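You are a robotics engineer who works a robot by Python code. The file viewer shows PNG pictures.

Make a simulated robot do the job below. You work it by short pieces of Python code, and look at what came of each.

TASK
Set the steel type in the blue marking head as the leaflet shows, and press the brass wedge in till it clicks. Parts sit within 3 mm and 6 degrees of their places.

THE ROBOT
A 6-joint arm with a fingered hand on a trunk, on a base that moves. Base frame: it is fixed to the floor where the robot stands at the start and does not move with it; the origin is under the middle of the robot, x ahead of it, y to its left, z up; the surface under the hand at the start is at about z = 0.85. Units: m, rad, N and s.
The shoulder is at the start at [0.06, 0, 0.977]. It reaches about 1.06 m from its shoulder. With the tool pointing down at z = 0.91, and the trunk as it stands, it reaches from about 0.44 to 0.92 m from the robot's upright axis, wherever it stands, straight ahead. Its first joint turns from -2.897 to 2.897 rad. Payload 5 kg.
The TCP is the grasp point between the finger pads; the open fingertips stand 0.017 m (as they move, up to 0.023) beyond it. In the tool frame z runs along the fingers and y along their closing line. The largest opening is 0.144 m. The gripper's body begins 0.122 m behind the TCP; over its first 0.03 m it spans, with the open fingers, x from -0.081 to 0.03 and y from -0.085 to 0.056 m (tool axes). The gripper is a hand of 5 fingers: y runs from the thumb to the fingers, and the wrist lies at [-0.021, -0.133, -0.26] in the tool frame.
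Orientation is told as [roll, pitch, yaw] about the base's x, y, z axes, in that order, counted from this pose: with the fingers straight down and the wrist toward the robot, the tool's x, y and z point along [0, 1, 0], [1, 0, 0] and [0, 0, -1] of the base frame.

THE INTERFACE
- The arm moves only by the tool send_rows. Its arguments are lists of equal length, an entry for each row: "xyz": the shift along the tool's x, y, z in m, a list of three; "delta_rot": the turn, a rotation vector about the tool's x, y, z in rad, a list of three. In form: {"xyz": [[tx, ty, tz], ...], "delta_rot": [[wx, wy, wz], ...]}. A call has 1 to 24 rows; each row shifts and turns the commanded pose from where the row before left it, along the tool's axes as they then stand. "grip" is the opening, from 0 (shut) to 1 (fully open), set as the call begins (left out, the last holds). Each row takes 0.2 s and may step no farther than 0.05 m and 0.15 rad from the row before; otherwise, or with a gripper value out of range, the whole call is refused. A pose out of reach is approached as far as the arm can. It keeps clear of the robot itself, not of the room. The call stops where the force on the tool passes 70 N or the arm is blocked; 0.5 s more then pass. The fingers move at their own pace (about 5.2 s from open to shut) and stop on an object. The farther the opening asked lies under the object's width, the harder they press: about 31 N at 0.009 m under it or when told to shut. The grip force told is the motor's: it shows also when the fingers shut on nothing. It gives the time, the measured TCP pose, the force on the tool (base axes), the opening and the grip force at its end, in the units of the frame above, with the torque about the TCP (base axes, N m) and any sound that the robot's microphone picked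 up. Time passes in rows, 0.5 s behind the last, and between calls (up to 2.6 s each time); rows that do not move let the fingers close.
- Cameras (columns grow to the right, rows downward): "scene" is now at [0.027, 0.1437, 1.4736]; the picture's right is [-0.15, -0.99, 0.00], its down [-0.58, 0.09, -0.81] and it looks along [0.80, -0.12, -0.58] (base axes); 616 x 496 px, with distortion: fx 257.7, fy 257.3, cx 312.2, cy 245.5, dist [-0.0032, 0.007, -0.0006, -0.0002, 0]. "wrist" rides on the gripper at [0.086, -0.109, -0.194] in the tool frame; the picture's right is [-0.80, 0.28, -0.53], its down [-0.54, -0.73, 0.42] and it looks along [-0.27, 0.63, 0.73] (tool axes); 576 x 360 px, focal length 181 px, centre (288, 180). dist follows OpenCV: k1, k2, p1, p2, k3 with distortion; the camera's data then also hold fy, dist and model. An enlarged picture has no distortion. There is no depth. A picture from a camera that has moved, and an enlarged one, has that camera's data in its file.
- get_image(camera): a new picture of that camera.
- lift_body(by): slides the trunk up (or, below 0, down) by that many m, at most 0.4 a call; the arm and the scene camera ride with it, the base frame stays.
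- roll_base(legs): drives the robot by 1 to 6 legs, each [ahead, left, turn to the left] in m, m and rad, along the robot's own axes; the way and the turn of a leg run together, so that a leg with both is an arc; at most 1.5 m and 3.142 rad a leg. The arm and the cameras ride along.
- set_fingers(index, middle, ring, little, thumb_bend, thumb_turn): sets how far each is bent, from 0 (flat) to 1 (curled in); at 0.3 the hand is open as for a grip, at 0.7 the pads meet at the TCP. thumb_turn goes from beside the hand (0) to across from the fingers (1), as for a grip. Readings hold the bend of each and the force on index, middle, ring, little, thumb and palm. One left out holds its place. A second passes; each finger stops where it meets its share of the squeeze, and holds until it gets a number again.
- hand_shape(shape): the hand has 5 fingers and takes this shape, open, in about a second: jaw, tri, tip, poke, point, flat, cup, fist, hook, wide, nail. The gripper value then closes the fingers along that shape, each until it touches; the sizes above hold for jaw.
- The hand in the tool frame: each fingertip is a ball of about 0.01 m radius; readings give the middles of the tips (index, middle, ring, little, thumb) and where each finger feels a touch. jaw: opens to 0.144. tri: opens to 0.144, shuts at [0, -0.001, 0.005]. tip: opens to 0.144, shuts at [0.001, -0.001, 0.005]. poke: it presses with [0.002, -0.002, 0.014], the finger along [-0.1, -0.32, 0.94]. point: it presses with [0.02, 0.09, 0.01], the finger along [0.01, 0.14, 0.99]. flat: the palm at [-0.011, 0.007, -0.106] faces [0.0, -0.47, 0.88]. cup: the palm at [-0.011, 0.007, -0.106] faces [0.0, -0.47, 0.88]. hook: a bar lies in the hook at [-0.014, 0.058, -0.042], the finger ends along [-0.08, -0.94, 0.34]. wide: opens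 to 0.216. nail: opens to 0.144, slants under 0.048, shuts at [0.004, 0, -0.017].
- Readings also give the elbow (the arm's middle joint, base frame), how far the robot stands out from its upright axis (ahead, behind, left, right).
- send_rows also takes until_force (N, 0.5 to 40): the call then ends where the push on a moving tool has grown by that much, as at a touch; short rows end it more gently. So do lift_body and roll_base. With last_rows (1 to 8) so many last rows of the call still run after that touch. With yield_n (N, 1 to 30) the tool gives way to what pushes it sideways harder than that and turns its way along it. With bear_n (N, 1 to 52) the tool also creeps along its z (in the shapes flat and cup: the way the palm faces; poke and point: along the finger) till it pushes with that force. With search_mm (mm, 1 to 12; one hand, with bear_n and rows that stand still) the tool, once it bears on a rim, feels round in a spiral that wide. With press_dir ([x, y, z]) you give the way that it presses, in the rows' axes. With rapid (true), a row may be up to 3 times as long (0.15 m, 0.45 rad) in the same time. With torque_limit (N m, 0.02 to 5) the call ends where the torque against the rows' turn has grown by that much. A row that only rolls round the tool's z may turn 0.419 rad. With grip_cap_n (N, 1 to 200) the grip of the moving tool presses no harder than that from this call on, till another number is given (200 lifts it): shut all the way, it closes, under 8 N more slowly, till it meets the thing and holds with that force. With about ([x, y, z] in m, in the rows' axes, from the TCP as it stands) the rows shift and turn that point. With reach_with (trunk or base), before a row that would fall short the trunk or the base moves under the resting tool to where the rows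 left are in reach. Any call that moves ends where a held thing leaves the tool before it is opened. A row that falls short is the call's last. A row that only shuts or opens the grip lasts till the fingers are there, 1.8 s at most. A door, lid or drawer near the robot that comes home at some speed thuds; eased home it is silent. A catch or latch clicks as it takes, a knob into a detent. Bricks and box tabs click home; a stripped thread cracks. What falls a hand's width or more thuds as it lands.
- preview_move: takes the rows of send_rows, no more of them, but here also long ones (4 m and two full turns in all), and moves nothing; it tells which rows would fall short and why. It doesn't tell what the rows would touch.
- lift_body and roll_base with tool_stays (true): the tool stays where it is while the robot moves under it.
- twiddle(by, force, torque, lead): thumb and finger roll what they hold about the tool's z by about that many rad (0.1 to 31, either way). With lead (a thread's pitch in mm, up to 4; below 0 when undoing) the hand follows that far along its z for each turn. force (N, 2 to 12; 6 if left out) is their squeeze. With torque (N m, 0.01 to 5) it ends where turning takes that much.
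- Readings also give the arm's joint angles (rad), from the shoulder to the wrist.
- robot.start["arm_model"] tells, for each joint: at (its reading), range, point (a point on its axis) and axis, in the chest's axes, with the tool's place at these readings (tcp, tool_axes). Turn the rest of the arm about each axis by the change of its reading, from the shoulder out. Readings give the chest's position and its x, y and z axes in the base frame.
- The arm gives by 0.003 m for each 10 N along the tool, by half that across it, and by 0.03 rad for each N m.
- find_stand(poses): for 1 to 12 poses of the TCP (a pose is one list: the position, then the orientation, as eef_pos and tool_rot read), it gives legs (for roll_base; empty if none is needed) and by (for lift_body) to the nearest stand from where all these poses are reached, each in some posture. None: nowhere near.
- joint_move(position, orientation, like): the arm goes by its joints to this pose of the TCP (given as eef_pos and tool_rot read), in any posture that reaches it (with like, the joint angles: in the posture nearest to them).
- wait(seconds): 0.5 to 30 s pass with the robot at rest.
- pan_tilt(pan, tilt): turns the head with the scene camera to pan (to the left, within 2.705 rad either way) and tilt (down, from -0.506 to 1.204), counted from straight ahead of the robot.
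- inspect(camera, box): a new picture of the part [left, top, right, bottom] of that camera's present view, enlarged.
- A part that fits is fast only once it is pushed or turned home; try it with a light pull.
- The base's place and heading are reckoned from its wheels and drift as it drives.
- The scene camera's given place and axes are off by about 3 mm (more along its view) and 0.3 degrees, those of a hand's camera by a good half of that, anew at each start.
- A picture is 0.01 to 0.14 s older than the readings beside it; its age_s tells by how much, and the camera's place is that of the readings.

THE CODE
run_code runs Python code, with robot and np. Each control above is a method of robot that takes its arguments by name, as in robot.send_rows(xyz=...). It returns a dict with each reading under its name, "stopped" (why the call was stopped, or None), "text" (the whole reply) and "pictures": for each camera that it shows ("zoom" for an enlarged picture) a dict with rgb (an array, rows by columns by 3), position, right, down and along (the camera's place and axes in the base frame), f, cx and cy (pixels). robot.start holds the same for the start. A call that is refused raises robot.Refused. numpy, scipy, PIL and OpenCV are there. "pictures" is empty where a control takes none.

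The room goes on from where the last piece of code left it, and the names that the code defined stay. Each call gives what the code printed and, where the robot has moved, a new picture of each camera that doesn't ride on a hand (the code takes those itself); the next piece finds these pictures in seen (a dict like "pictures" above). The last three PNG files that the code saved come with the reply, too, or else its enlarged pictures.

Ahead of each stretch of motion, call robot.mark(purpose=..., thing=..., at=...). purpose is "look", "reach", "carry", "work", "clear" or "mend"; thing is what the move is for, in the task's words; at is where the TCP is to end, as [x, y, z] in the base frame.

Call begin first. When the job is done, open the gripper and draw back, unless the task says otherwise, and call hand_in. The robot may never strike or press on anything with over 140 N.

Request:
begin()

```text
The code runs in /workdir/runs/start0.
time: 0.0
eef_pos: [0.4737, 0.0657, 1.0864]
tool_rot: [0.0, -0.001, 0.001]
force: [0.4, -0.3, -0.5]
ft_torque: [-0.03, -0.02, -0.01]
grip_width: 0.1436
finger_force: 0.0
shape: jaw
bend: [0.3, 0.3, 0.3, 0.3, 0.3, 0.97]
finger forces: [0.0, 0.1, 0.0, 0.0, 0.0, 0.0]
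fingertips: [[0.0092, 0.0805, 0.0047], [-0.015, 0.0816, 0.0055], [-0.0385, 0.0835, -0.0002], [-0.0616, 0.0797, -0.0259], [0.0001, -0.0836, 0.0036]]
joint angles: [-0.155, -0.475, 0.0, 2.053, -0.41, 1.086, -0.098]
elbow: [-0.0638, -0.0173, 1.3112]
trunk travel left (down, up): [-0.386, 0.204]
robot x, y, heading: [0.0002, 0.0019, 0.001]
stands out: [0.582, 0.319, 0.319, 0.319]
chest position: [0.0008, 0.0009, 0.9756]
chest axes: [[1.0, 0.0, -0.0001], [0.0, 1.0, -0.0005], [0.0001, 0.0005, 1.0]]
head pan, tilt: [-0.148, 0.621]
at 0 s; pictures: scene
```

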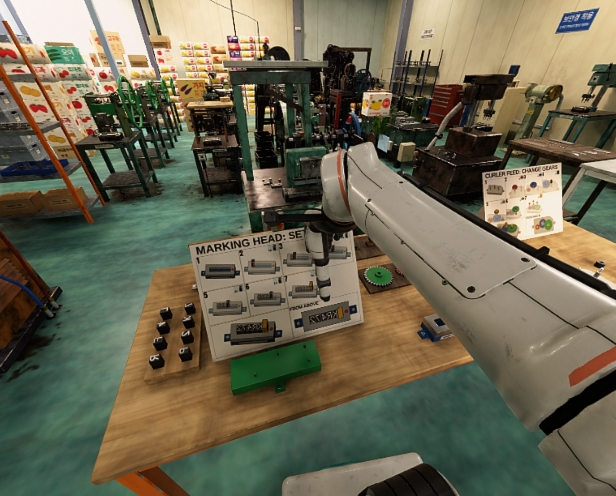

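```python
from PIL import Image
import json
def save(p,name): Image.fromarray(np.asarray(p['rgb']).astype(np.uint8)).save(name)
print({k:v for k,v in robot.start.items() if k not in('pictures','text')})
r=robot.inspect(camera='scene',box=[185,222,375,372]); z=r['pictures']['zoom']; save(z,'a.png'); print({k:v for k,v in z.items() if k!='rgb'}, z['rgb'].shape)
r=robot.inspect(camera='scene',box=[130,290,220,390]); save(r['pictures']['zoom'],'b.png')
r=robot.get_image(camera='wrist'); save(r['pictures']['wrist'],'c.png')
```

```text
{'stopped': None, 'time': 0.0, 'eef_pos': [0.4737, 0.0657, 1.0864], 'tool_rot': [0.0, -0.001, 0.001], 'force': [0.4, -0.3, -0.5], 'ft_torque': [-0.03, -0.02, -0.01], 'grip_width': 0.1436, 'finger_force': 0.0, 'shape': 'jaw', 'bend': [0.3, 0.3, 0.3, 0.3, 0.3, 0.97], 'finger forces': [0.0, 0.1, 0.0, 0.0, 0.0, 0.0], 'fingertips': [[0.0092, 0.0805, 0.0047], [-0.015, 0.0816, 0.0055], [-0.0385, 0.0835, -0.0002], [-0.0616, 0.0797, -0.0259], [0.0001, -0.0836, 0.0036]], 'joint angles': [-0.155, -0.475, 0.0, 2.053, -0.41, 1.086, -0.098], 'elbow': [-0.0638, -0.0173, 1.3112], 'trunk travel left (down, up)': [-0.386, 0.204], 'robot x, y, heading': [0.0002, 0.0019, 0.001], 'stands out': [0.582, 0.319, 0.319, 0.319], 'chest position': [0.0008, 0.0009, 0.9756], 'chest axes': [[1.0, 0.0, -0.0001], [0.0, 1.0, -0.0005], [0.0001, 0.0005, 1.0]], 'head pan, tilt': [-0.148, 0.621], 'arm_model': {'at': [-0.15603, -0.47403, 0.0, 2.05216, -0.40963, 1.08472, -0.09739], 'range': [[-2.86234, 2.86234], [-1.46608, 2.05949], [0.0, 0.0], [0.03491, 2.56563], [-2.86234, 2.86234], [-2.86234, 2.86234], [-3.00197, 3.00197]], 'point': [[0.0599, -0.0004, -0.1714], [0.0599, -0.0005, 0.0003], [0.012, -0.008, 0.0947], [-0.0653, -0.0203, 0.3328], [0.0647, 0.0001, 0.371], [0.3403, 0.0434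, 0.369], [0.3824, 0.0435, 0.3131]], 'axis': [[0.0001, 0.0005, -1.0], [-0.1553, 0.9879, 0.0005], [0.0, 0.0, 0.0], [-0.1553, 0.9879, 0.0005], [0.9878, 0.1553, -0.0071], [0.3683, 0.8621, -0.3481], [0.6019, 0.0006, -0.7985]], 'slides': [False, False, False, False, False, False, False], 'tcp': [0.4736, 0.0649, 0.1089], 'tool_axes': [[0.0, 1.0, 0.0007], [1.0, 0.0, 0.0002], [0.0002, 0.0007, -1.0]]}}
{'position': array([0.027 , 0.1437, 1.4736]), 'right': array([-1.470e-01, -9.891e-01,  5.000e-04]), 'down': array([-0.5763,  0.0853, -0.8128]), 'along': array([ 0.8039, -0.1198, -0.5826]), 'f': 834.9, 'cx': 412.2, 'cy': 82.7, 'age_s': 0.046} (500, 616, 3)
at 0 s; pictures: a.png, b.png, c.png
```

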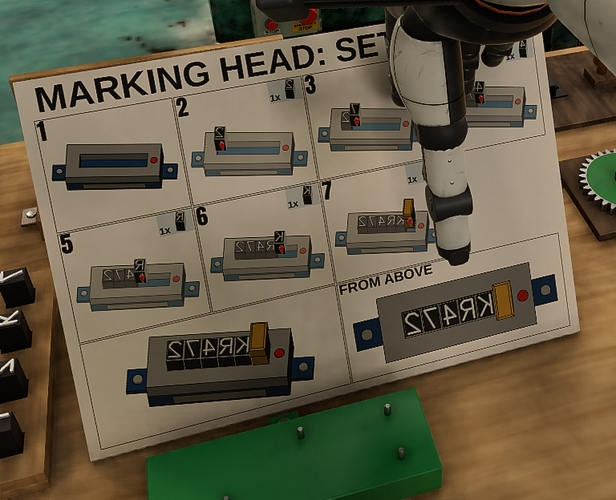

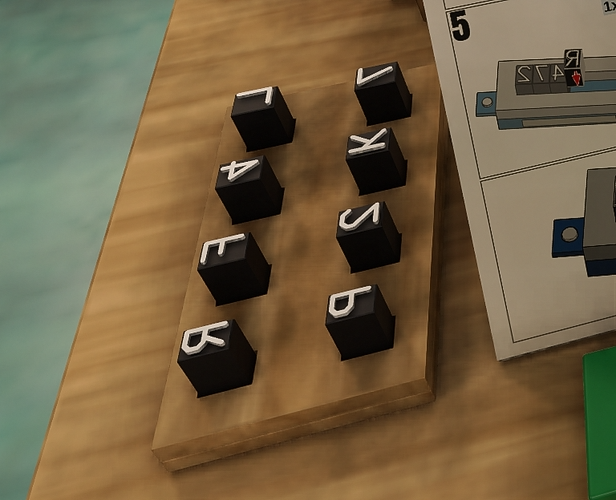

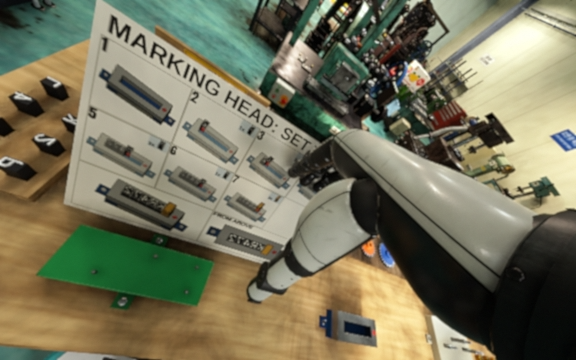

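```python
r=robot.inspect(camera='scene',box=[285,290,365,345]); save(r['pictures']['zoom'],'a.png')
r=robot.inspect(camera='scene',box=[400,290,480,360]); save(r['pictures']['zoom'],'b.png')
r=robot.inspect(camera='wrist',box=[300,285,400,360]); save(r['pictures']['zoom'],'c.png'); z=r['pictures']['zoom']; print({k:v for k,v in z.items() if k!='rgb'}, z['rgb'].shape)
```

```text
{'position': array([0.3652, 0.1542, 1.2788]), 'right': array([ 0.284 , -0.7968,  0.5333]), 'down': array([-0.7254, -0.5423, -0.424 ]), 'along': array([ 0.627 , -0.2665, -0.732 ]), 'f': 868.4, 'cx': -9.6, 'cy': -504.0, 'age_s': 0.03} (360, 576, 3)
at 0 s; pictures: a.png, b.png, c.png
```

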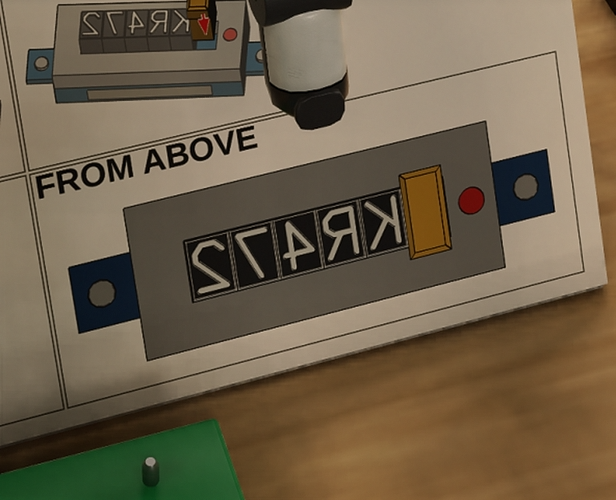

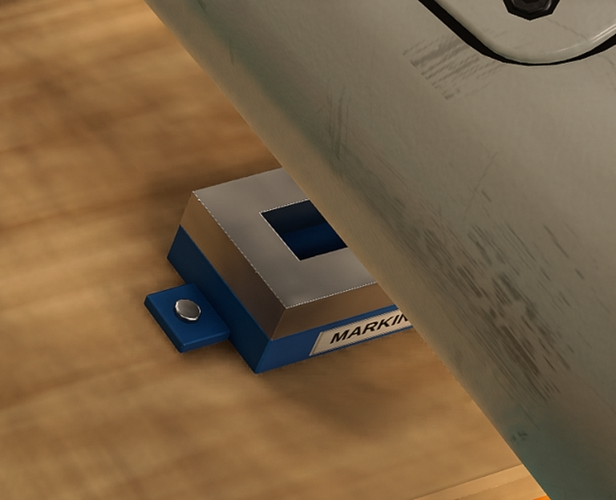

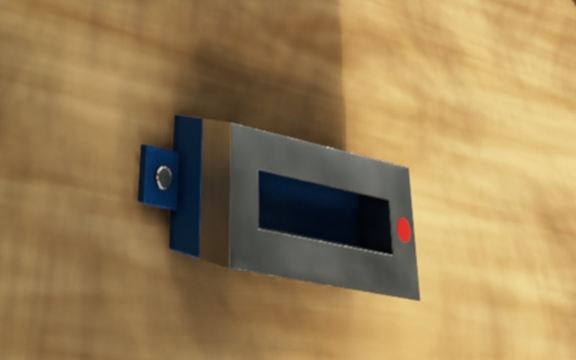

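```python
r=robot.inspect(camera='scene',box=[190,235,285,325]); save(r['pictures']['zoom'],'a.png')
r=robot.inspect(camera='scene',box=[270,225,365,315]); save(r['pictures']['zoom'],'b.png')
r=robot.inspect(camera='wrist',box=[330,200,576,360]); save(r['pictures']['zoom'],'c.png')
```

```text
at 0 s; pictures: a.png, b.png, c.png
```

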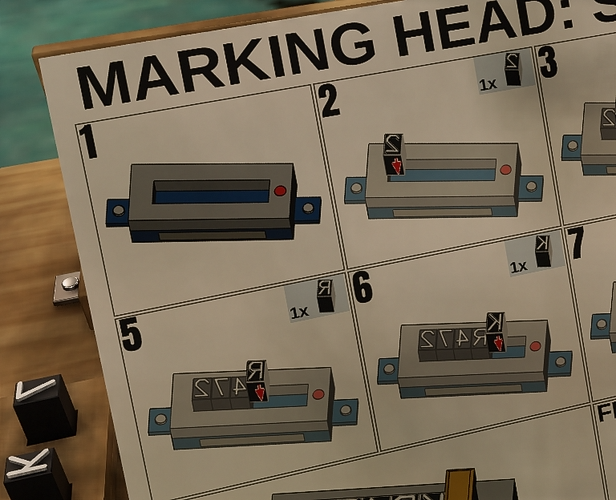

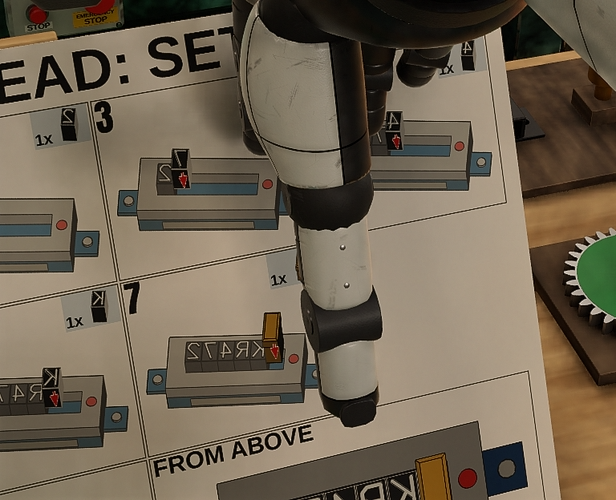

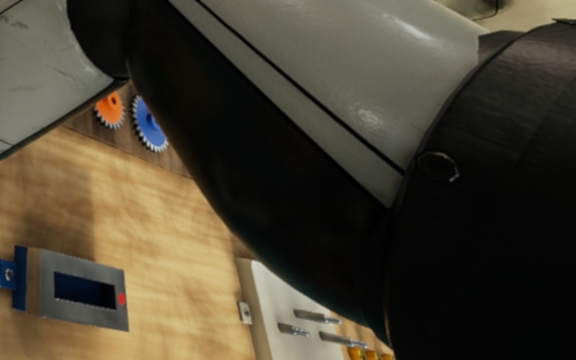

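```python
def ray(p,u,v):
    d=np.array(p['along'])+np.array(p['right'])*(u-p['cx'])/p['f']+np.array(p['down'])*(v-p['cy'])/p.get('fy',p['f'])
    return np.array(p['position']),d/np.linalg.norm(d)
def hit(p,u,v,z):
    o,d=ray(p,u,v); return o+d*(z-o[2])/d[2]
def proj(p,X):
    d=np.asarray(X,float)-np.array(p['position']); w=d@np.array(p['along'])
    return np.stack([p['cx']+p['f']*(d@np.array(p['right']))/w, p['cy']+p.get('fy',p['f'])*(d@np.array(p['down']))/w],-1)
def tri(obs):
    A=np.zeros((3,3));b=np.zeros(3)
    for p,u,v in obs:
        o,d=ray(p,u,v);M=np.eye(3)-np.outer(d,d);A+=M;b+=M@o
    X=np.linalg.solve(A,b)
    return X,[float(np.linalg.norm(np.cross(X-ray(p,u,v)[0],ray(p,u,v)[1]))) for p,u,v in obs]
def zoom(cam,box,name=None):
    z=robot.inspect(camera=cam,box=box)['pictures']['zoom']
    if name: save(z,name)
    return z
T1=zoom('scene',[145,298,205,346],'a.png')
T2=zoom('scene',[140,330,200,378],'b.png')
W1=zoom('wrist',[420,300,516,360],'c.png')
print(T1['f'],T2['f'])
```

```text
2650.6 2650.6
at 0 s; pictures: a.png, b.png, c.png
```

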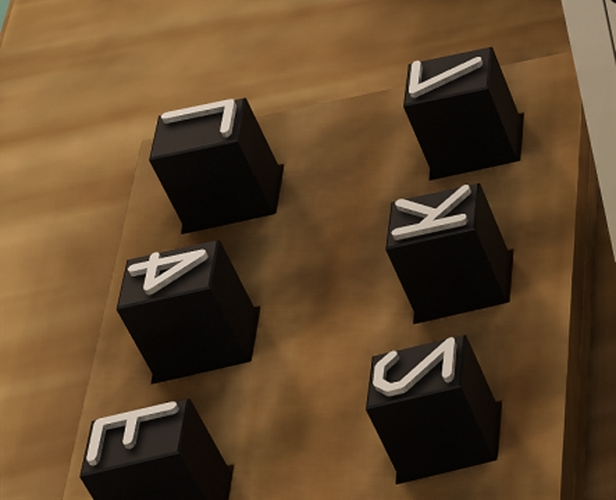

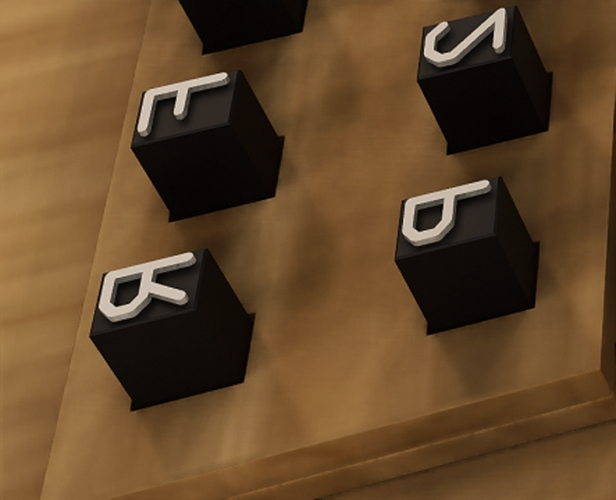

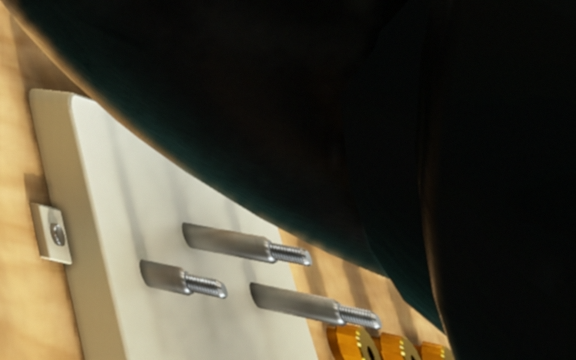

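```python
A=zoom('scene',[340,215,460,315],'a.png')
B=zoom('scene',[480,160,616,300],'b.png')
C=zoom('wrist',[0,50,160,220],'c.png')
```

```text
at 0 s; pictures: a.png, b.png, c.png
```

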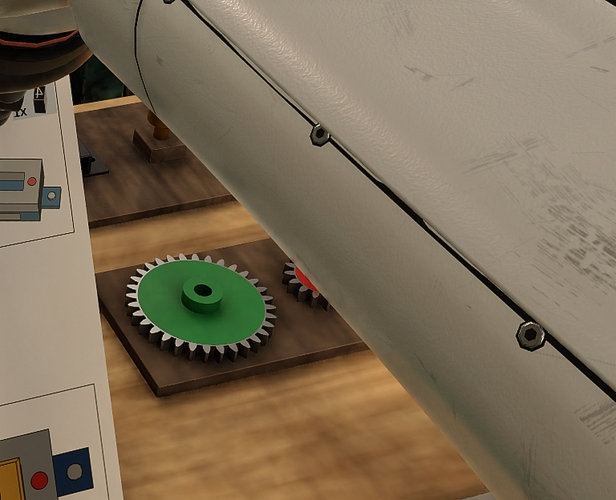

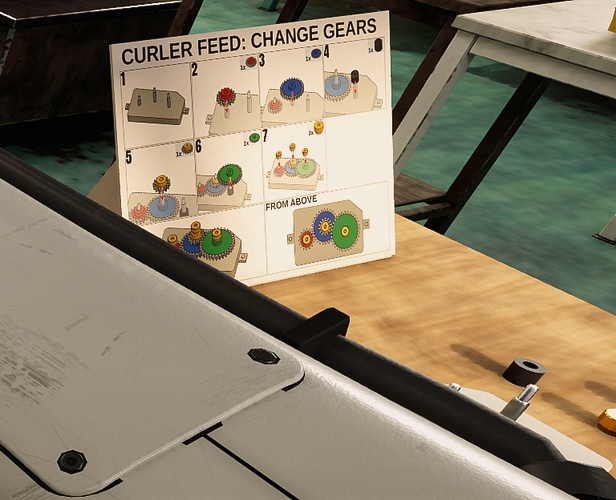

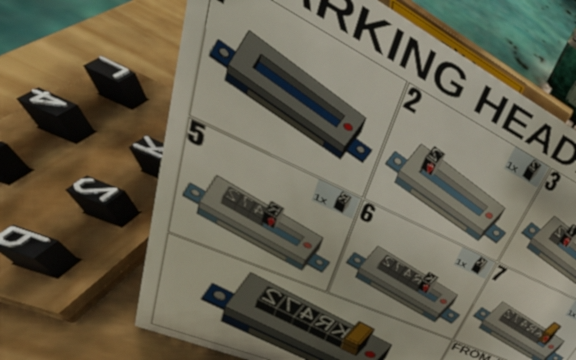

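```python
HS=zoom('scene',[400,290,480,360]); HW=zoom('wrist',[300,285,400,360])
pairs={'top far-left':((193,190),(231,123)),'top near-left':((284,307),(229,267)),'slot far-left':((260,212),(259,170)),'slot near-left':((299,260),(259,228)),'bottom near-left':((256,374),(170,250)),'bottom far-left':((167,258),(175,115)),'screw':((188,309),(165,178))}
for k,(a,b) in pairs.items():
    X,e=tri([(HS,*a),(HW,*b)]); print(k,X.round(4),np.round(e,4))
TW=zoom('wrist',[0,70,96,130],'a.png')
TW2=zoom('wrist',[0,125,96,185],'b.png')
```

```text
top far-left [ 0.4464 -0.2351  0.8875] [0.0024 0.0024]
top near-left [ 0.391  -0.2415  0.8881] [0.0023 0.0023]
slot far-left [ 0.4324 -0.2555  0.8882] [0.0021 0.0021]
slot near-left [ 0.4099 -0.2588  0.8877] [0.002 0.002]
bottom near-left [ 0.3905 -0.2421  0.8471] [0.0022 0.0022]
bottom far-left [ 0.4463 -0.2351  0.8457] [0.002 0.002]
screw [ 0.4169 -0.2263  0.8544] [0.0022 0.0022]
at 0 s; pictures: a.png, b.png
```

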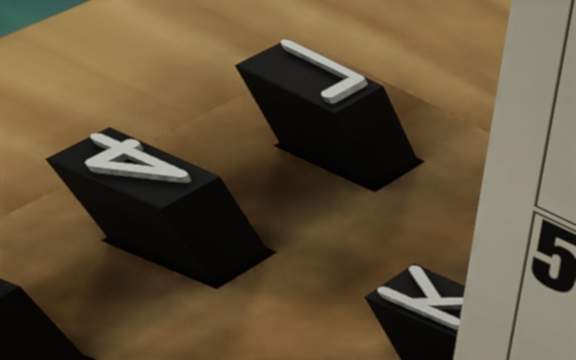

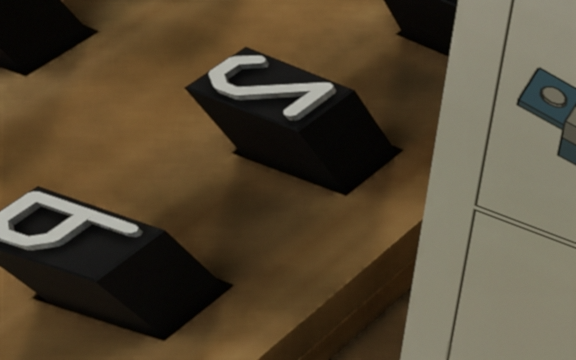

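```python
pairs={'2 FL':((372,350),(245,47)),'2 FR':((466,335),(355,91)),'2 NR':((460,391),(302,133)),'2 NL':((366,408),(185,88)),'2 bNL':((397,483),(233,152)),'2 bNR':((498,460),(346,194)),'2 bFR':((502,402),(402,150))}
for k,(a,b) in pairs.items():
    X,e=tri([(T1,*a),(TW2,*b)]); print(k,X.round(4),np.round(e,4))
pairs={'4 FL':((127,256),(109,127)),'4 FR':((219,240),(220,177)),'4 NR':((211,290),(163,209)),'4 NL':((117,307),(46,159)),'4 bNL':((152,383),(101,240)),'4 bNR':((252,362),(217,288)),'4 bFR':((260,306),(276,252)),
'L NL':((149,160),(235,65)),'L FR':((245,98),(384,87))}
for k,(a,b) in pairs.items():
    X,e=tri([(T1,*a),(TW,*b)]); print(k,X.round(4),np.round(e,4))
S0=robot.get_image(camera='scene')['pictures']['scene']; W0=robot.get_image(camera='wrist')['pictures']['wrist']
print({k:v for k,v in S0.items() if k!='rgb'})
print('leaflet TL',tri([(S0,189.5,246),(W0,98,0)]))
print('leaflet BL',tri([(S0,213,362),(W0,64,204)]))
print('leaflet BR',hit(S0,363,323,0.85))
for n,uv in {'tableNL':(90,482),'tableFL':(154,269),'tableN':(474,359),'greenNL':(232,390),'greenNR':(321,367)}.items(): print(n,hit(S0,*uv,0.85).round(3))
```

```text
2 FL [0.4823 0.4179 0.9068] [0.0015 0.0015]
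2 FR [0.4861 0.3975 0.9041] [0.0021 0.0021]
2 NR [0.4715 0.3965 0.9012] [0.0022 0.0022]
2 NL [0.4675 0.4168 0.9042] [0.002 0.002]
2 bNL [0.4669 0.418  0.8742] [0.0024 0.0024]
2 bNR [0.4703 0.3946 0.8739] [0.0026 0.0026]
2 bFR [0.4873 0.3969 0.8744] [0.0024 0.0024]
4 FL [0.5225 0.4885 0.9058] [0.0014 0.0014]
4 FR [0.526  0.4677 0.9043] [0.0017 0.0017]
4 NR [0.5111 0.4659 0.903 ] [0.0021 0.0021]
4 NL [0.5073 0.4867 0.9047] [0.0017 0.0017]
4 bNL [0.5064 0.488  0.8748] [0.002 0.002]
4 bNR [0.5101 0.4647 0.8741] [0.0023 0.0023]
4 bFR [0.5271 0.4669 0.8751] [0.0019 0.0019]
L NL [0.5564 0.4942 0.9045] [0.0017 0.0017]
L FR [0.5748 0.4747 0.9047] [0.0014 0.0014]
{'position': array([0.027 , 0.1437, 1.4736]), 'right': array([-1.470e-01, -9.891e-01,  5.000e-04]), 'down': array([-0.5763,  0.0853, -0.8128]), 'along': array([ 0.8039, -0.1198, -0.5826]), 'f': 257.7, 'cx': 312.2, 'cy': 245.5, 'fy': 257.3, 'dist': array([-0.0032,  0.007 , -0.0006, -0.0002,  0.    ]), 'model': 'radial', 'age_s': 0.046}
leaflet TL (array([0.55704749, 0.35706166, 1.11925508]), [0.0004942671380245734, 0.0004942671380245769])
leaflet BL (array([0.41661596, 0.34017256, 0.85756663]), [0.00235615067674242, 0.0023561506767425535])
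leaflet BR [ 0.48026345 -0.07420176  0.85      ]
tableNL [0.215 0.524 0.85 ]
tableFL [0.826 0.614 0.85 ]
tableN [ 0.33  -0.322  0.85 ]
greenNL [0.343 0.285 0.85 ]
greenNR [0.367 0.071 0.85 ]
at 0 s; pictures: none, as the robot has not moved
```

```python
from scipy.spatial.transform import Rotation as Rot, Slerp
from scipy.optimize import least_squares
AM=robot.start['arm_model']; CH=np.array(robot.start['chest position'])
R0=np.array([[0,1,0],[1,0,0],[0,0,-1.]]).T
def rpy2R(rpy): return Rot.from_euler('xyz',rpy).as_matrix()@R0
def R2rpy(R): return Rot.from_matrix(R@R0.T).as_euler('xyz')
def fk(q,ch=None,pts=False):
    ch=CH if ch is None else ch
    R=np.eye(3);t=np.zeros(3);P=[]
    for i in range(7):
        p=np.array(AM['point'][i]);a=np.array(AM['axis'][i]); P.append(R@p+t+ch)
        if np.linalg.norm(a)<.5: continue
        Ri=Rot.from_rotvec(a/np.linalg.norm(a)*(q[i]-AM['at'][i])).as_matrix()
        t=R@(p-Ri@p)+t;R=R@Ri
    out=(R@np.array(AM['tcp'])+t+ch,R@np.array(AM['tool_axes']).T)
    return out+(np.array(P),) if pts else out
IDX=[0,1,3,4,5,6]; LO=np.array(AM['range'])[IDX,0];HI=np.array(AM['range'])[IDX,1]
def ik(p,R,q0,ch=None):
    def f(x):
        q=np.zeros(7);q[IDX]=x;a,b=fk(q,ch)
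        return np.r_[a-p,0.3*Rot.from_matrix(b@R.T).as_rotvec()]
    s=least_squares(f,np.clip(np.array(q0)[IDX],LO+1e-3,HI-1e-3),bounds=(LO,HI))
    q=np.zeros(7);q[IDX]=s.x;return q,np.linalg.norm(s.fun)
def hand(yaw,ty=0,tx=0):
    # yaw about base z; ty about the closing line; tx about tool x  (deg)
    return Rot.from_euler('z',yaw,degrees=True).as_matrix()@R0@Rot.from_euler('x',tx,degrees=True).as_matrix()@Rot.from_euler('y',ty,degrees=True).as_matrix()
np.set_printoptions(precision=4,suppress=True,linewidth=150)
q0=np.array(robot.start['joint angles'])
for n,uv in {'FL':(259,170),'NL':(259,228),'FR':(389,200),'NR':(393,254),'tFR':(408,167),'tNR':(420,300),'dot':(403,230)}.items(): print(n,hit(HW,*uv,0.888))
def track(p1,R1,p0,Ra,q,n=20):
    sl=Slerp([0,1],Rot.from_matrix([Ra,R1]))
    for s in np.linspace(0,1,n+1)[1:]:
        q,e=ik(p0+(p1-p0)*s,sl(s).as_matrix(),q)
    return q,e
p0,Ra=fk(q0)
for name,p,R in [('2 +98',[.477,.407,.9],hand(98)),('2 +98 t',[.477,.407,.9],hand(98,-25)),('K -82',[.526,.414,.9],hand(-82)),('7 -82',[.576,.42,.9],hand(-82)),('4 -82',[.517,.477,.9],hand(-82)),('head -7',[.42,-.27,.9],hand(-7)),('head -7 t',[.42,-.27,.9],hand(-7,-25)),('head 173',[.42,-.27,.9],hand(173)),('head -179',[.42,-.27,.9],hand(-179))]:
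    q,e=track(np.array(p),R,p0,Ra,q0); P=fk(q,pts=True)[2]
    print(name,'z',R[:,2],q.round(2),round(e,4),'elbow',P[3].round(2),'w',P[5].round(2),P[6].round(2))
    print('   ',{k:v for k,v in robot.find_stand(poses=[list(p)+list(R2rpy(R))]).items() if k in('text',)})
```

```text
FL [ 0.4314 -0.2531  0.888 ]
NL [ 0.4089 -0.2559  0.888 ]
FR [ 0.4448 -0.3499  0.888 ]
NR [ 0.4226 -0.3529  0.888 ]
tFR [ 0.464  -0.3658  0.888 ]
tNR [ 0.4087 -0.3737  0.888 ]
dot [ 0.4347 -0.361   0.888 ]
2 +98 z [ 0.  0. -1.] [-0.55  0.31  0.    1.7   0.41  1.15 -1.85] 0.0 elbow [0.19 0.08 1.3 ] w [0.52 0.28 1.16] [0.51 0.32 1.1 ]
    {'text': 'legs: []\nby: 0.0'}
2 +98 t z [ 0.4185  0.0588 -0.9063] [-0.65  0.07  0.    2.05  0.72  0.57 -2.02] 0.0 elbow [0.11 0.04 1.33] w [0.41 0.26 1.14] [0.42 0.31 1.09]
    {'text': 'legs: []\nby: 0.0'}
K -82 z [ 0.  0. -1.] [-0.91  0.79  0.    0.96 -1.33  2.33  1.46] 0.0 elbow [0.23 0.22 1.2 ] w [0.49 0.54 1.16] [0.49 0.5  1.1 ]
    {'text': 'legs: [[0.0, 0.15, 0.0]]\nby: 0.0'}
7 -82 z [ 0.  0. -1.] [-0.86  0.97  0.    0.65 -1.49  2.5   1.22] 0.0 elbow [0.27 0.24 1.14] w [0.54 0.55 1.16] [0.54 0.51 1.1 ]
    {'text': 'legs: [[0.0, 0.225, 0.0]]\nby: 0.0'}
4 -82 z [ 0.  0. -1.] [-0.97  1.04  0.    0.53 -1.66  2.75  1.1 ] 0.0 elbow [0.24 0.27 1.12] w [0.48 0.61 1.16] [0.48 0.56 1.1 ]
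    {'text': 'legs: [[0.0, 0.225, 0.0]]\nby: 0.0'}
head -7 z [ 0.  0. -1.] [ 0.89 -0.17  0.    2.26  0.51  0.79 -1.46] 0.0 elbow [0.05 0.02 1.33] w [ 0.29 -0.27  1.16] [ 0.33 -0.28  1.1 ]
    {'text': 'legs: []\nby: 0.0'}
head -7 t z [-0.0515 -0.4195 -0.9063] [ 0.6  -0.35  0.    2.46 -0.16  0.31 -0.64] 0.0 elbow [-0.01  0.05  1.32] w [ 0.3  -0.16  1.14] [ 0.34 -0.19  1.09]
    {'text': 'legs: []\nby: 0.0'}
head 173 z [ 0.  0. -1.] [ 0.18  0.17  0.    2.17 -0.84  1.39 -3.  ] 0.2264 elbow [ 0.16 -0.02  1.32] w [ 0.47 -0.08  1.06] [ 0.45 -0.1   1.  ]
    {'text': 'legs: []\nby: 0.0'}
head -179 z [ 0.  0. -1.] [ 0.46  0.36  0.    1.64 -1.03  2.14  1.96] 0.0 elbow [ 0.2  -0.07  1.29] w [ 0.55 -0.25  1.16] [ 0.51 -0.25  1.1 ]
    {'text': 'legs: []\nby: 0.0'}
at 0 s; pictures: scene
```

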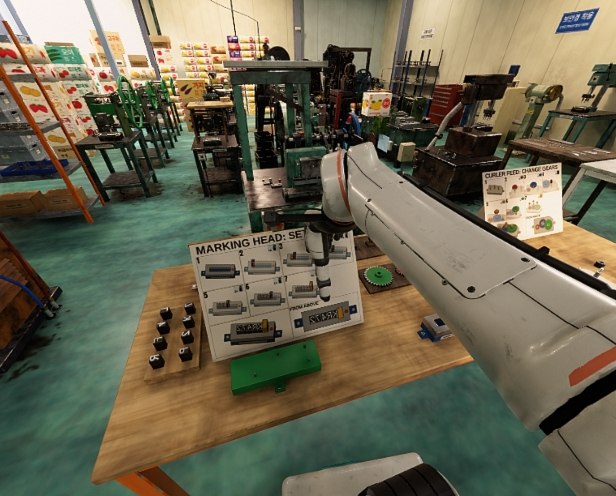

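```python
import cv2
L=zoom('scene',[285,290,365,345])
src=np.float32([[123,209],[486,121],[505,267],[147,361]]);dst=np.float32([[0,0],[133,0],[133,56],[0,56]])*7+20
H=cv2.getPerspectiveTransform(src,dst); im=cv2.warpPerspective(np.asarray(L['rgb']),H,(133*7+40,56*7+40),flags=cv2.INTER_CUBIC)
Image.fromarray(im).save('a.png')
def ortho(p,c,yaw,z,w,h,s):
    # picture: up = +u (yaw direction), right = -v ; s px per m
    u=np.array([np.cos(np.radians(yaw)),np.sin(np.radians(yaw)),0]);v=np.array([-u[1],u[0],0])
    J,I=np.meshgrid(np.arange(int(w*s)),np.arange(int(h*s)))
    X=np.array([c[0],c[1],z])+((h/2-I/s))[...,None]*u+((w/2-J/s))[...,None]*v
    uv=proj(p,X).astype(np.float32)
    return cv2.remap(np.asarray(p['rgb']),uv[...,0],uv[...,1],cv2.INTER_CUBIC)
TT=zoom('scene',[130,290,220,390])
Image.fromarray(ortho(TT,[.497,.442],8,.9045,.14,.22,4000)).save('b.png')
cur=dict(robot.start)
def pose(): return np.array(cur['eef_pos']),rpy2R(cur['tool_rot'])
def rows_from(p,R,way):
    X=[];W=[]
    for p1,R1 in way:
        p1=np.array(p1,float)
        X.append((R.T@(p1-p)).tolist());W.append(Rot.from_matrix(R.T@R1).as_rotvec().tolist());p,R=p1,R1
    return X,W
def prev(way):
    X,W=rows_from(*pose(),way); return robot.preview_move(xyz=X,delta_rot=W)['text']
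for name,p,R in [('K -82',[.526,.414,.9],hand(-82)),('7 -82',[.576,.42,.9],hand(-82)),('4 -82',[.517,.477,.9],hand(-82)),('4 -82 ty20',[.517,.477,.9],hand(-82,20)),('K -82 ty20',[.526,.414,.9],hand(-82,20))]:
    print(name,R[:,2],prev([([.40,.3,1.05],R),(p,R)]))
```

```text
K -82 [ 0.  0. -1.] every row is in reach
fingertips at the last pose, as now bent (base frame): [[0.546, 0.335, 0.894], [0.522, 0.33, 0.893], [0.499, 0.326, 0.899], [0.477, 0.326, 0.925], [0.515, 0.496, 0.896]]
7 -82 [ 0.  0. -1.] every row is in reach
fingertips at the last pose, as now bent (base frame): [[0.596, 0.341, 0.894], [0.572, 0.336, 0.893], [0.549, 0.332, 0.899], [0.527, 0.332, 0.925], [0.565, 0.502, 0.896]]
4 -82 [ 0.  0. -1.] every row is in reach
fingertips at the last pose, as now bent (base frame): [[0.537, 0.398, 0.894], [0.513, 0.393, 0.893], [0.49, 0.389, 0.899], [0.468, 0.389, 0.925], [0.506, 0.559, 0.896]]
4 -82 ty20 [ 0.3387  0.0476 -0.9397] every row is in reach
fingertips at the last pose, as now bent (base frame): [[0.539, 0.398, 0.897], [0.516, 0.394, 0.888], [0.492, 0.39, 0.886], [0.463, 0.388, 0.902], [0.507, 0.559, 0.896]]
K -82 ty20 [ 0.3387  0.0476 -0.9397] every row is in reach
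fingertips at the last pose, as now bent (base frame): [[0.548, 0.335, 0.897], [0.525, 0.331, 0.888], [0.501, 0.327, 0.886], [0.472, 0.325, 0.902], [0.516, 0.496, 0.896]]
at 0 s; pictures: scene, a.png, b.png
```

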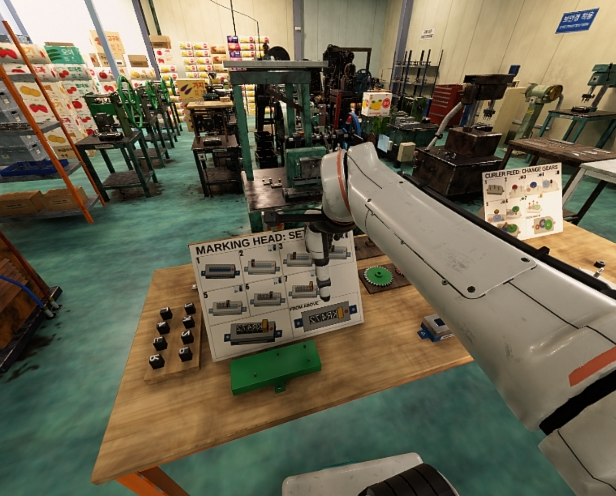

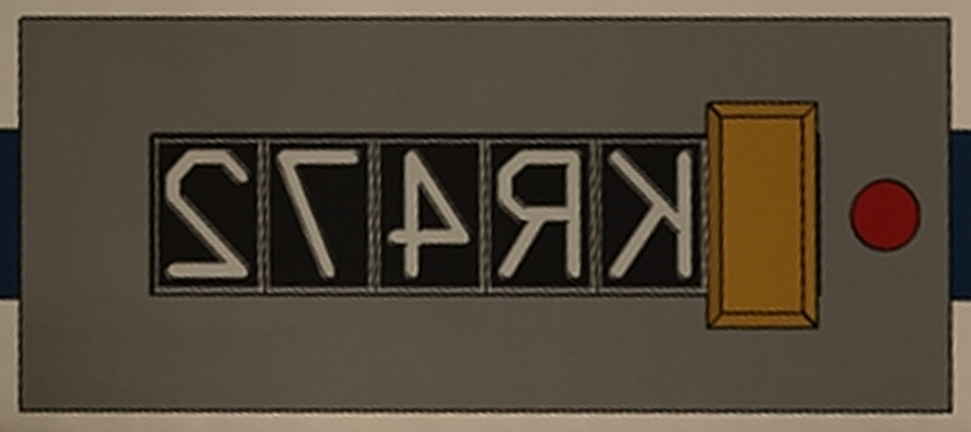

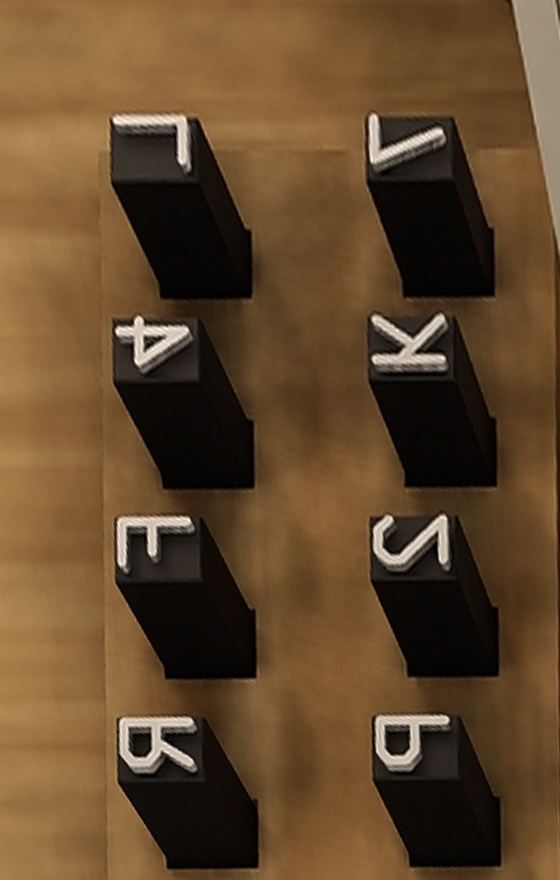

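```python
LOG=[]
def upd(r,show=True):
    cur.update({k:v for k,v in r.items() if k!='pictures'}); LOG.append({k:v for k,v in r.items() if k!='pictures'})
    if show: print(r['text'])
    return r
robot.mark(purpose='reach',thing='steel type 2',at=[0.477,0.407,0.903])
r=upd(robot.hand_shape(shape='tip'))
A=zoom('wrist',[220,110,440,320],'a.png'); B=zoom('scene',[260,180,380,310],'b.png')
```

```text
time: 0.9
eef_pos: [0.4736, 0.0656, 1.0867]
tool_rot: [0.0, -0.001, -0.001]
force: [0.5, -0.2, -0.1]
ft_torque: [0.01, 0.01, 0.01]
grip_width: 0.14
finger_force: 0.0
shape: tip
bend: [0.32, 0.9, 0.94, 0.92, 0.31, 0.97]
finger forces: [0.0, 0.1, 0.1, 0.1, 0.0, 0.0]
fingertips: [[0.0016, 0.0764, 0.0062], [-0.0126, -0.0046, -0.0604], [-0.0358, -0.01, -0.0767], [-0.0518, -0.0136, -0.0791], [0.0001, -0.0836, 0.0036]]
joint angles: [-0.157, -0.475, 0.0, 2.053, -0.412, 1.086, -0.094]
elbow: [-0.0638, -0.0173, 1.3112]
trunk travel left (down, up): [-0.386, 0.204]
robot x, y, heading: [0.0002, 0.0019, 0.001]
stands out: [0.563, 0.319, 0.319, 0.319]
chest position: [0.0008, 0.0009, 0.9756]
chest axes: [[1.0, 0.0, -0.0001], [0.0, 1.0, -0.0005], [0.0001, 0.0005, 1.0]]
head pan, tilt: [-0.148, 0.621]
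at 1 s; pictures: scene, a.png, b.png
```

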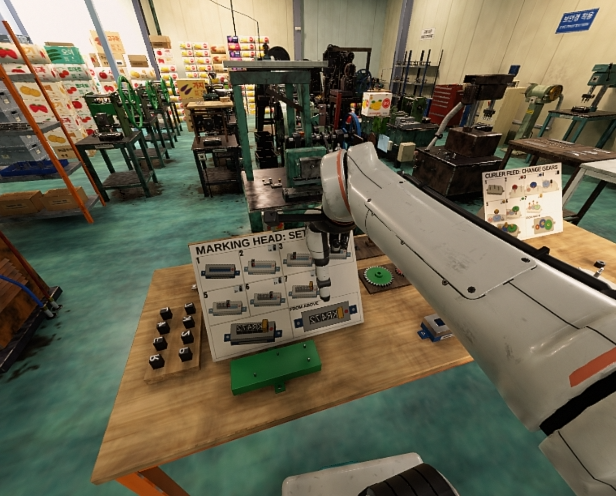

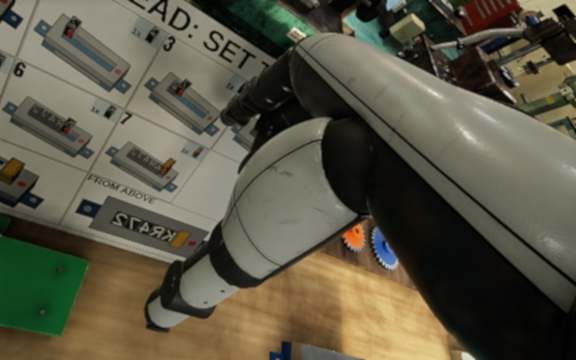

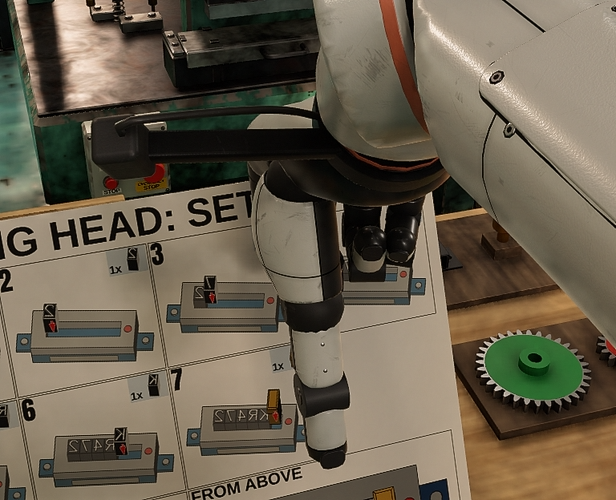

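```python
YT=8.5
U=np.array([np.cos(np.radians(YT)),np.sin(np.radians(YT)),0]);V=np.array([-U[1],U[0],0]);Z=np.array([0,0,1.])
def uvz(p): p=np.asarray(p); return np.stack([p@U,p@V,p[...,2]],-1)
def xyz(u,v,z): return u*U+v*V+z*Z
LBL=np.array([0.4166,0.3402,0.8576]);LTL=np.array([0.557,0.3571,1.1193])
def leafdist(P):
    e=LTL-LBL; e=e-V*(e@V); Ln=np.linalg.norm(e); e/=Ln
    d=P-LBL; a=np.clip(d@e,0,Ln); b=np.clip(d@-V,0,0.42); n=np.cross(V,e); n=n if n@U>0 else -n; c=np.clip(d@n,0,0.01)
    return np.linalg.norm(d-a[:,None]*e+b[:,None]*V-c[:,None]*n,axis=1)
def seg(a,b,ra,rb,n=6): return [np.r_[np.array(a)+(np.array(b)-np.array(a))*s,ra+(rb-ra)*s] for s in np.linspace(0,1,n)]
def spheres(op):
    h=op/2+0.01
    S=seg([0,-h,.005],[0,-.03-.55*h,-.06],.011,.015)+seg([0,-.03-.55*h,-.06],[0,-.05,-.14],.015,.028)
    S+=seg([0,h,.006],[.005,.04+.5*h,-.05],.011,.012)+seg([.005,.04+.5*h,-.05],[.012,.04,-.11],.012,.018)
    for x in(-.015,-.04,-.068): S+=seg([x,.04,-.11],[x,.035,-.045],.016,.013)+seg([x,.035,-.04],[x,-.005,-.06],.013,.011)
    for x in(-.05,0): S+=seg([x,.025,-.125],[x,-.05,-.17],.03,.033)
    S+=seg([-.021,-.06,-.17],[-.021,-.133,-.26],.045,.05)+seg([-.02,-.1,-.2],[.086,-.112,-.2],.012,.02)
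    return np.array(S)
def clear(p,R,op):
    S=spheres(op);P=p+S[:,:3]@R.T;d=leafdist(P)-S[:,3];i=d.argmin();return d[i],S[i]
from scipy.interpolate import CubicSpline,PchipInterpolator
from scipy.spatial.transform import RotationSpline
def plan(way,start=None,dp=0.04,dr=0.12,nmin=1,ease=True):
    p,R=start if start is not None else pose()
    Ps=np.array([p]+[np.array(w[0],float) for w in way]);Rs=Rot.from_matrix([R]+[w[1] for w in way])
    c=[0]
    for i in range(len(Ps)-1): c.append(c[-1]+max(np.linalg.norm(Ps[i+1]-Ps[i])/dp,(Rs[i].inv()*Rs[i+1]).magnitude()/dr,1e-3))
    c=np.array(c); B=np.array([U,V,Z]); cs=PchipInterpolator(c,Ps@B.T); sl=Slerp(c,Rs)
    t=np.linspace(0,c[-1],400);Pd=cs(t)@B;Rd=sl(t)
    ds=np.maximum(np.linalg.norm(np.diff(Pd,axis=0),axis=1)/dp,(Rd[:-1].inv()*Rd[1:]).magnitude()/dr)+1e-9;s=np.r_[0,np.cumsum(ds)]
    n=max(nmin,int(np.ceil(s[-1]+(1 if ease and s[-1]>2 else 0))))
    w=np.ones(n)
    if ease and n>2: w[0]=w[-1]=0.5
    tt=np.clip(np.interp(np.cumsum(w)/w.sum()*s[-1],s,t),0,c[-1])
    return list(zip(cs(tt)@B,sl(tt).as_matrix()))
def check(path,op=0.04,q=None,verbose=True):
    q=np.array(cur['joint angles']) if q is None else q; ch=np.array(cur['chest position']); mn=9
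    for i,(p,R) in enumerate(path):
        q,e=ik(p,R,q,ch); o=op(i) if callable(op) else op; d,s=clear(p,R,o); P=fk(q,ch,True)[2]
        fa=leafdist(np.array([P[4]+(P[5]-P[4])*t for t in np.linspace(-.3,1,10)])).min()-0.055; mn=min(mn,d,fa)
        if verbose: print(i,uvz(p).round(3),q.round(2),'err %.4f'%e,'clr %.3f'%d,s[:3].round(2),'arm %.3f'%fa)
    return q,mn
R2=hand(98.6,-20,0)
print(R2[:,2], hand(98.6,0,10)[:,2])
hov=xyz(0.49,0.355,0.965)
path=plan([(xyz(0.43,0.2,1.05),hand(55,-11)),(hov,R2)])
q,_=check(path,lambda i:max(0.04,0.14-i*0.0055))
hp=np.array([.421,-.263,.93])
p2=plan([(xyz(0.42,0.2,1.0),hand(80,-20)),(xyz(0.39,-.05,.99),hand(45,-20)),(hp,hand(8,-20))],start=(hov,R2))
check(p2,q=q);
```

```text
[ 0.3382  0.0511 -0.9397] [ 0.026  -0.1717 -0.9848]
0 [0.471 0.007 1.087] [-0.19 -0.5   0.    2.06 -0.4   1.09 -0.13] err 0.0000 clr 0.017 [0.   0.08 0.01] arm 0.296
1 [0.46  0.032 1.085] [-0.24 -0.53  0.    2.09 -0.38  1.08 -0.2 ] err 0.0000 clr 0.029 [0.   0.08 0.01] arm 0.304
2 [0.451 0.057 1.082] [-0.31 -0.55  0.    2.11 -0.36  1.07 -0.26] err 0.0000 clr 0.039 [0.   0.07 0.01] arm 0.309
3 [0.443 0.082 1.078] [-0.37 -0.56  0.    2.13 -0.34  1.06 -0.32] err 0.0000 clr 0.047 [0.   0.07 0.01] arm 0.311
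4 [0.438 0.107 1.074] [-0.43 -0.56  0.    2.14 -0.31  1.04 -0.39] err 0.0000 clr 0.054 [0.   0.07 0.01] arm 0.311
5 [0.434 0.131 1.068] [-0.48 -0.55  0.    2.15 -0.28  1.01 -0.45] err 0.0000 clr 0.060 [0.   0.07 0.01] arm 0.308
6 [0.432 0.155 1.062] [-0.54 -0.53  0.    2.15 -0.25  0.99 -0.53] err 0.0000 clr 0.064 [0.   0.06 0.01] arm 0.303
7 [0.43  0.179 1.056] [-0.58 -0.5   0.    2.14 -0.21  0.96 -0.61] err 0.0000 clr 0.068 [0.   0.06 0.01] arm 0.296
8 [0.43  0.203 1.049] [-0.63 -0.46  0.    2.13 -0.16  0.94 -0.7 ] err 0.0000 clr 0.070 [0.   0.06 0.01] arm 0.288
9 [0.432 0.227 1.041] [-0.66 -0.42  0.    2.13 -0.09  0.89 -0.81] err 0.0000 clr 0.067 [-0.07  0.04 -0.04] arm 0.277
10 [0.437 0.251 1.03 ] [-0.68 -0.38  0.    2.12 -0.01  0.84 -0.94] err 0.0000 clr 0.059 [-0.07  0.04 -0.04] arm 0.262
11 [0.445 0.274 1.018] [-0.69 -0.31  0.    2.11  0.09  0.8  -1.09] err 0.0000 clr 0.050 [-0.07  0.04 -0.04] arm 0.243
12 [0.456 0.297 1.004] [-0.7  -0.24  0.    2.08  0.2   0.77 -1.26] err 0.0000 clr 0.051 [-0.07  0.03 -0.04] arm 0.221
13 [0.468 0.321 0.989] [-0.71 -0.16  0.    2.04  0.3   0.76 -1.44] err 0.0000 clr 0.049 [ 0.   -0.04  0.  ] arm 0.195
14 [0.482 0.344 0.973] [-0.71 -0.07  0.    1.99  0.39  0.76 -1.63] err 0.0000 clr 0.034 [ 0.   -0.04  0.  ] arm 0.167
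15 [0.49  0.355 0.965] [-0.72 -0.02  0.    1.96  0.43  0.77 -1.72] err 0.0000 clr 0.036 [ 0.   -0.04  0.  ] arm 0.152
0 [0.48  0.339 0.971] [-0.71 -0.08  0.    2.01  0.41  0.76 -1.68] err 0.0000 clr 0.038 [ 0.   -0.03  0.  ] arm 0.167
1 [0.462 0.306 0.981] [-0.68 -0.19  0.    2.1   0.35  0.76 -1.59] err 0.0000 clr 0.048 [ 0.   -0.03  0.  ] arm 0.197
2 [0.444 0.272 0.991] [-0.65 -0.31  0.    2.17  0.3   0.78 -1.51] err 0.0000 clr 0.050 [-0.07  0.04 -0.04] arm 0.224
3 [0.43  0.236 0.998] [-0.61 -0.41  0.    2.24  0.24  0.81 -1.45] err 0.0000 clr 0.060 [-0.07  0.04 -0.04] arm 0.247
4 [0.42  0.198 1.   ] [-0.54 -0.51  0.    2.3   0.21  0.84 -1.43] err 0.0000 clr 0.069 [-0.07  0.04 -0.04] arm 0.265
5 [0.413 0.16  1.   ] [-0.46 -0.59  0.    2.35  0.17  0.86 -1.39] err 0.0000 clr 0.074 [-0.07  0.04 -0.04] arm 0.280
6 [0.407 0.121 0.999] [-0.36 -0.66  0.    2.4   0.15  0.89 -1.38] err 0.0000 clr 0.078 [-0.07  0.04 -0.04] arm 0.292
7 [0.402 0.082 0.997] [-0.25 -0.71  0.    2.43  0.15  0.92 -1.4 ] err 0.0000 clr 0.082 [-0.07  0.04 -0.04] arm 0.302
8 [0.398 0.043 0.996] [-0.12 -0.75  0.    2.45  0.16  0.96 -1.44] err 0.0000 clr 0.085 [-0.07  0.04 -0.04] arm 0.310
9 [0.394 0.004 0.993] [ 0.01 -0.77  0.    2.47  0.18  0.98 -1.5 ] err 0.0000 clr 0.088 [-0.07  0.04 -0.04] arm 0.316
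10 [ 0.391 -0.035  0.991] [ 0.15 -0.78  0.    2.47  0.2   1.   -1.56] err 0.0000 clr 0.090 [-0.07  0.04 -0.04] arm 0.320
11 [ 0.388 -0.074  0.988] [ 0.28 -0.76  0.    2.47  0.23  1.   -1.61] err 0.0000 clr 0.090 [0.   0.03 0.01] arm 0.323
12 [ 0.386 -0.113  0.983] [ 0.39 -0.73  0.    2.47  0.26  0.99 -1.65] err 0.0000 clr 0.089 [0.   0.03 0.01] arm 0.323
13 [ 0.384 -0.152  0.976] [ 0.5  -0.68  0.    2.46  0.3   0.95 -1.68] err 0.0000 clr 0.087 [0.   0.03 0.01] arm 0.322
14 [ 0.381 -0.19   0.968] [ 0.58 -0.62  0.    2.45  0.34  0.9  -1.7 ] err 0.0000 clr 0.091 [ 0.    0.04 -0.02] arm 0.319
15 [ 0.38  -0.228  0.958] [ 0.65 -0.55  0.    2.43  0.37  0.84 -1.7 ] err 0.0000 clr 0.099 [ 0.    0.06 -0.05] arm 0.315
16 [ 0.378 -0.266  0.947] [ 0.71 -0.47  0.    2.41  0.41  0.76 -1.69] err 0.0000 clr 0.119 [ 0.    0.06 -0.05] arm 0.312
17 [ 0.378 -0.304  0.936] [ 0.75 -0.39  0.    2.37  0.45  0.69 -1.66] err 0.0000 clr 0.146 [ 0.01  0.05 -0.09] arm 0.308
18 [ 0.378 -0.322  0.93 ] [ 0.77 -0.34  0.    2.36  0.46  0.64 -1.64] err 0.0000 clr 0.158 [ 0.01  0.04 -0.11] arm 0.307
at 1 s; pictures: none, as the robot has not moved
```

```python
CMD=[*pose()]
def short(r):
    print('t',r['time'],'stop',r['stopped'],'uvz',uvz(np.array(r['eef_pos'])),'rot',r['tool_rot'],'F',r['force'],'T',r['ft_torque'],'w',r['grip_width'],'ff',r['finger_force'],r['finger forces'])
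def run(path,start=None,full=False,**kw):
    p,R=start if start is not None else CMD
    X,W=rows_from(p,R,path)
    for i in range(0,len(X),24):
        r=upd(robot.send_rows(xyz=X[i:i+24],delta_rot=W[i:i+24],**kw),full)
        if not full: short(r)
        if r['stopped']: CMD[:]=pose(); return r
    CMD[:]=[np.array(path[-1][0],float),path[-1][1]]
    return r
def zat(cam,X,w,name=None):
    p=robot.get_image(camera=cam)['pictures'][cam];H_,W_=p['rgb'].shape[:2];c=proj(p,X);h=w*H_/W_
    l=int(np.clip(c[0]-w/2,0,W_-w));t=int(np.clip(c[1]-h/2,0,H_-h))
    z=zoom(cam,[l,t,l+int(w),t+int(round(h))],name); z['pose']=pose(); z['tips']=np.array(cur['fingertips']); return z
r=run(path,grip=0.04/0.144,full=True)
print(CMD[0]-pose()[0])
Wa=robot.get_image(camera='wrist')['pictures']['wrist'];save(Wa,'a.png')
Sa=zat('scene',pose()[0]+[0,0,.05],170,'b.png')
Wb=zat('wrist',[.477,.407,.9],130,'c.png')
```

```text
time: 5.3
eef_pos: [0.4322, 0.4231, 0.9623]
tool_rot: [-0.348, 0.002, 1.721]
force: [0.3, -0.1, -0.7]
ft_torque: [0.06, 0.0, 0.02]
grip_width: 0.0405
finger_force: 0.0
shape: tip
bend: [0.59, 0.93, 0.95, 0.96, 0.58, 1.0]
finger forces: [0.0, 0.0, 0.1, 0.1, 0.1, 0.0]
fingertips: [[0.0002, 0.0285, 0.0069], [-0.0128, -0.0068, -0.0668], [-0.0346, -0.0108, -0.0783], [-0.052, -0.0123, -0.0872], [-0.0005, -0.0319, 0.0045]]
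joint angles: [-0.712, -0.017, 0.0, 1.967, 0.435, 0.768, -1.728]
elbow: [0.0873, 0.0233, 1.3317]
joints allow a turn about the tool's z of: [0.349, -1.396]
trunk travel left (down, up): [-0.386, 0.204]
robot x, y, heading: [0.0002, 0.0019, 0.001]
stands out: [0.484, 0.319, 0.485, 0.319]
chest position: [0.0014, 0.0013, 0.9771]
chest axes: [[1.0, 0.0, -0.0004], [0.0, 1.0, -0.0012], [0.0004, 0.0012, 1.0]]
head pan, tilt: [-0.148, 0.621]
[-0.0001  0.0004  0.0027]
at 5 s; pictures: scene, a.png, b.png, c.png
```

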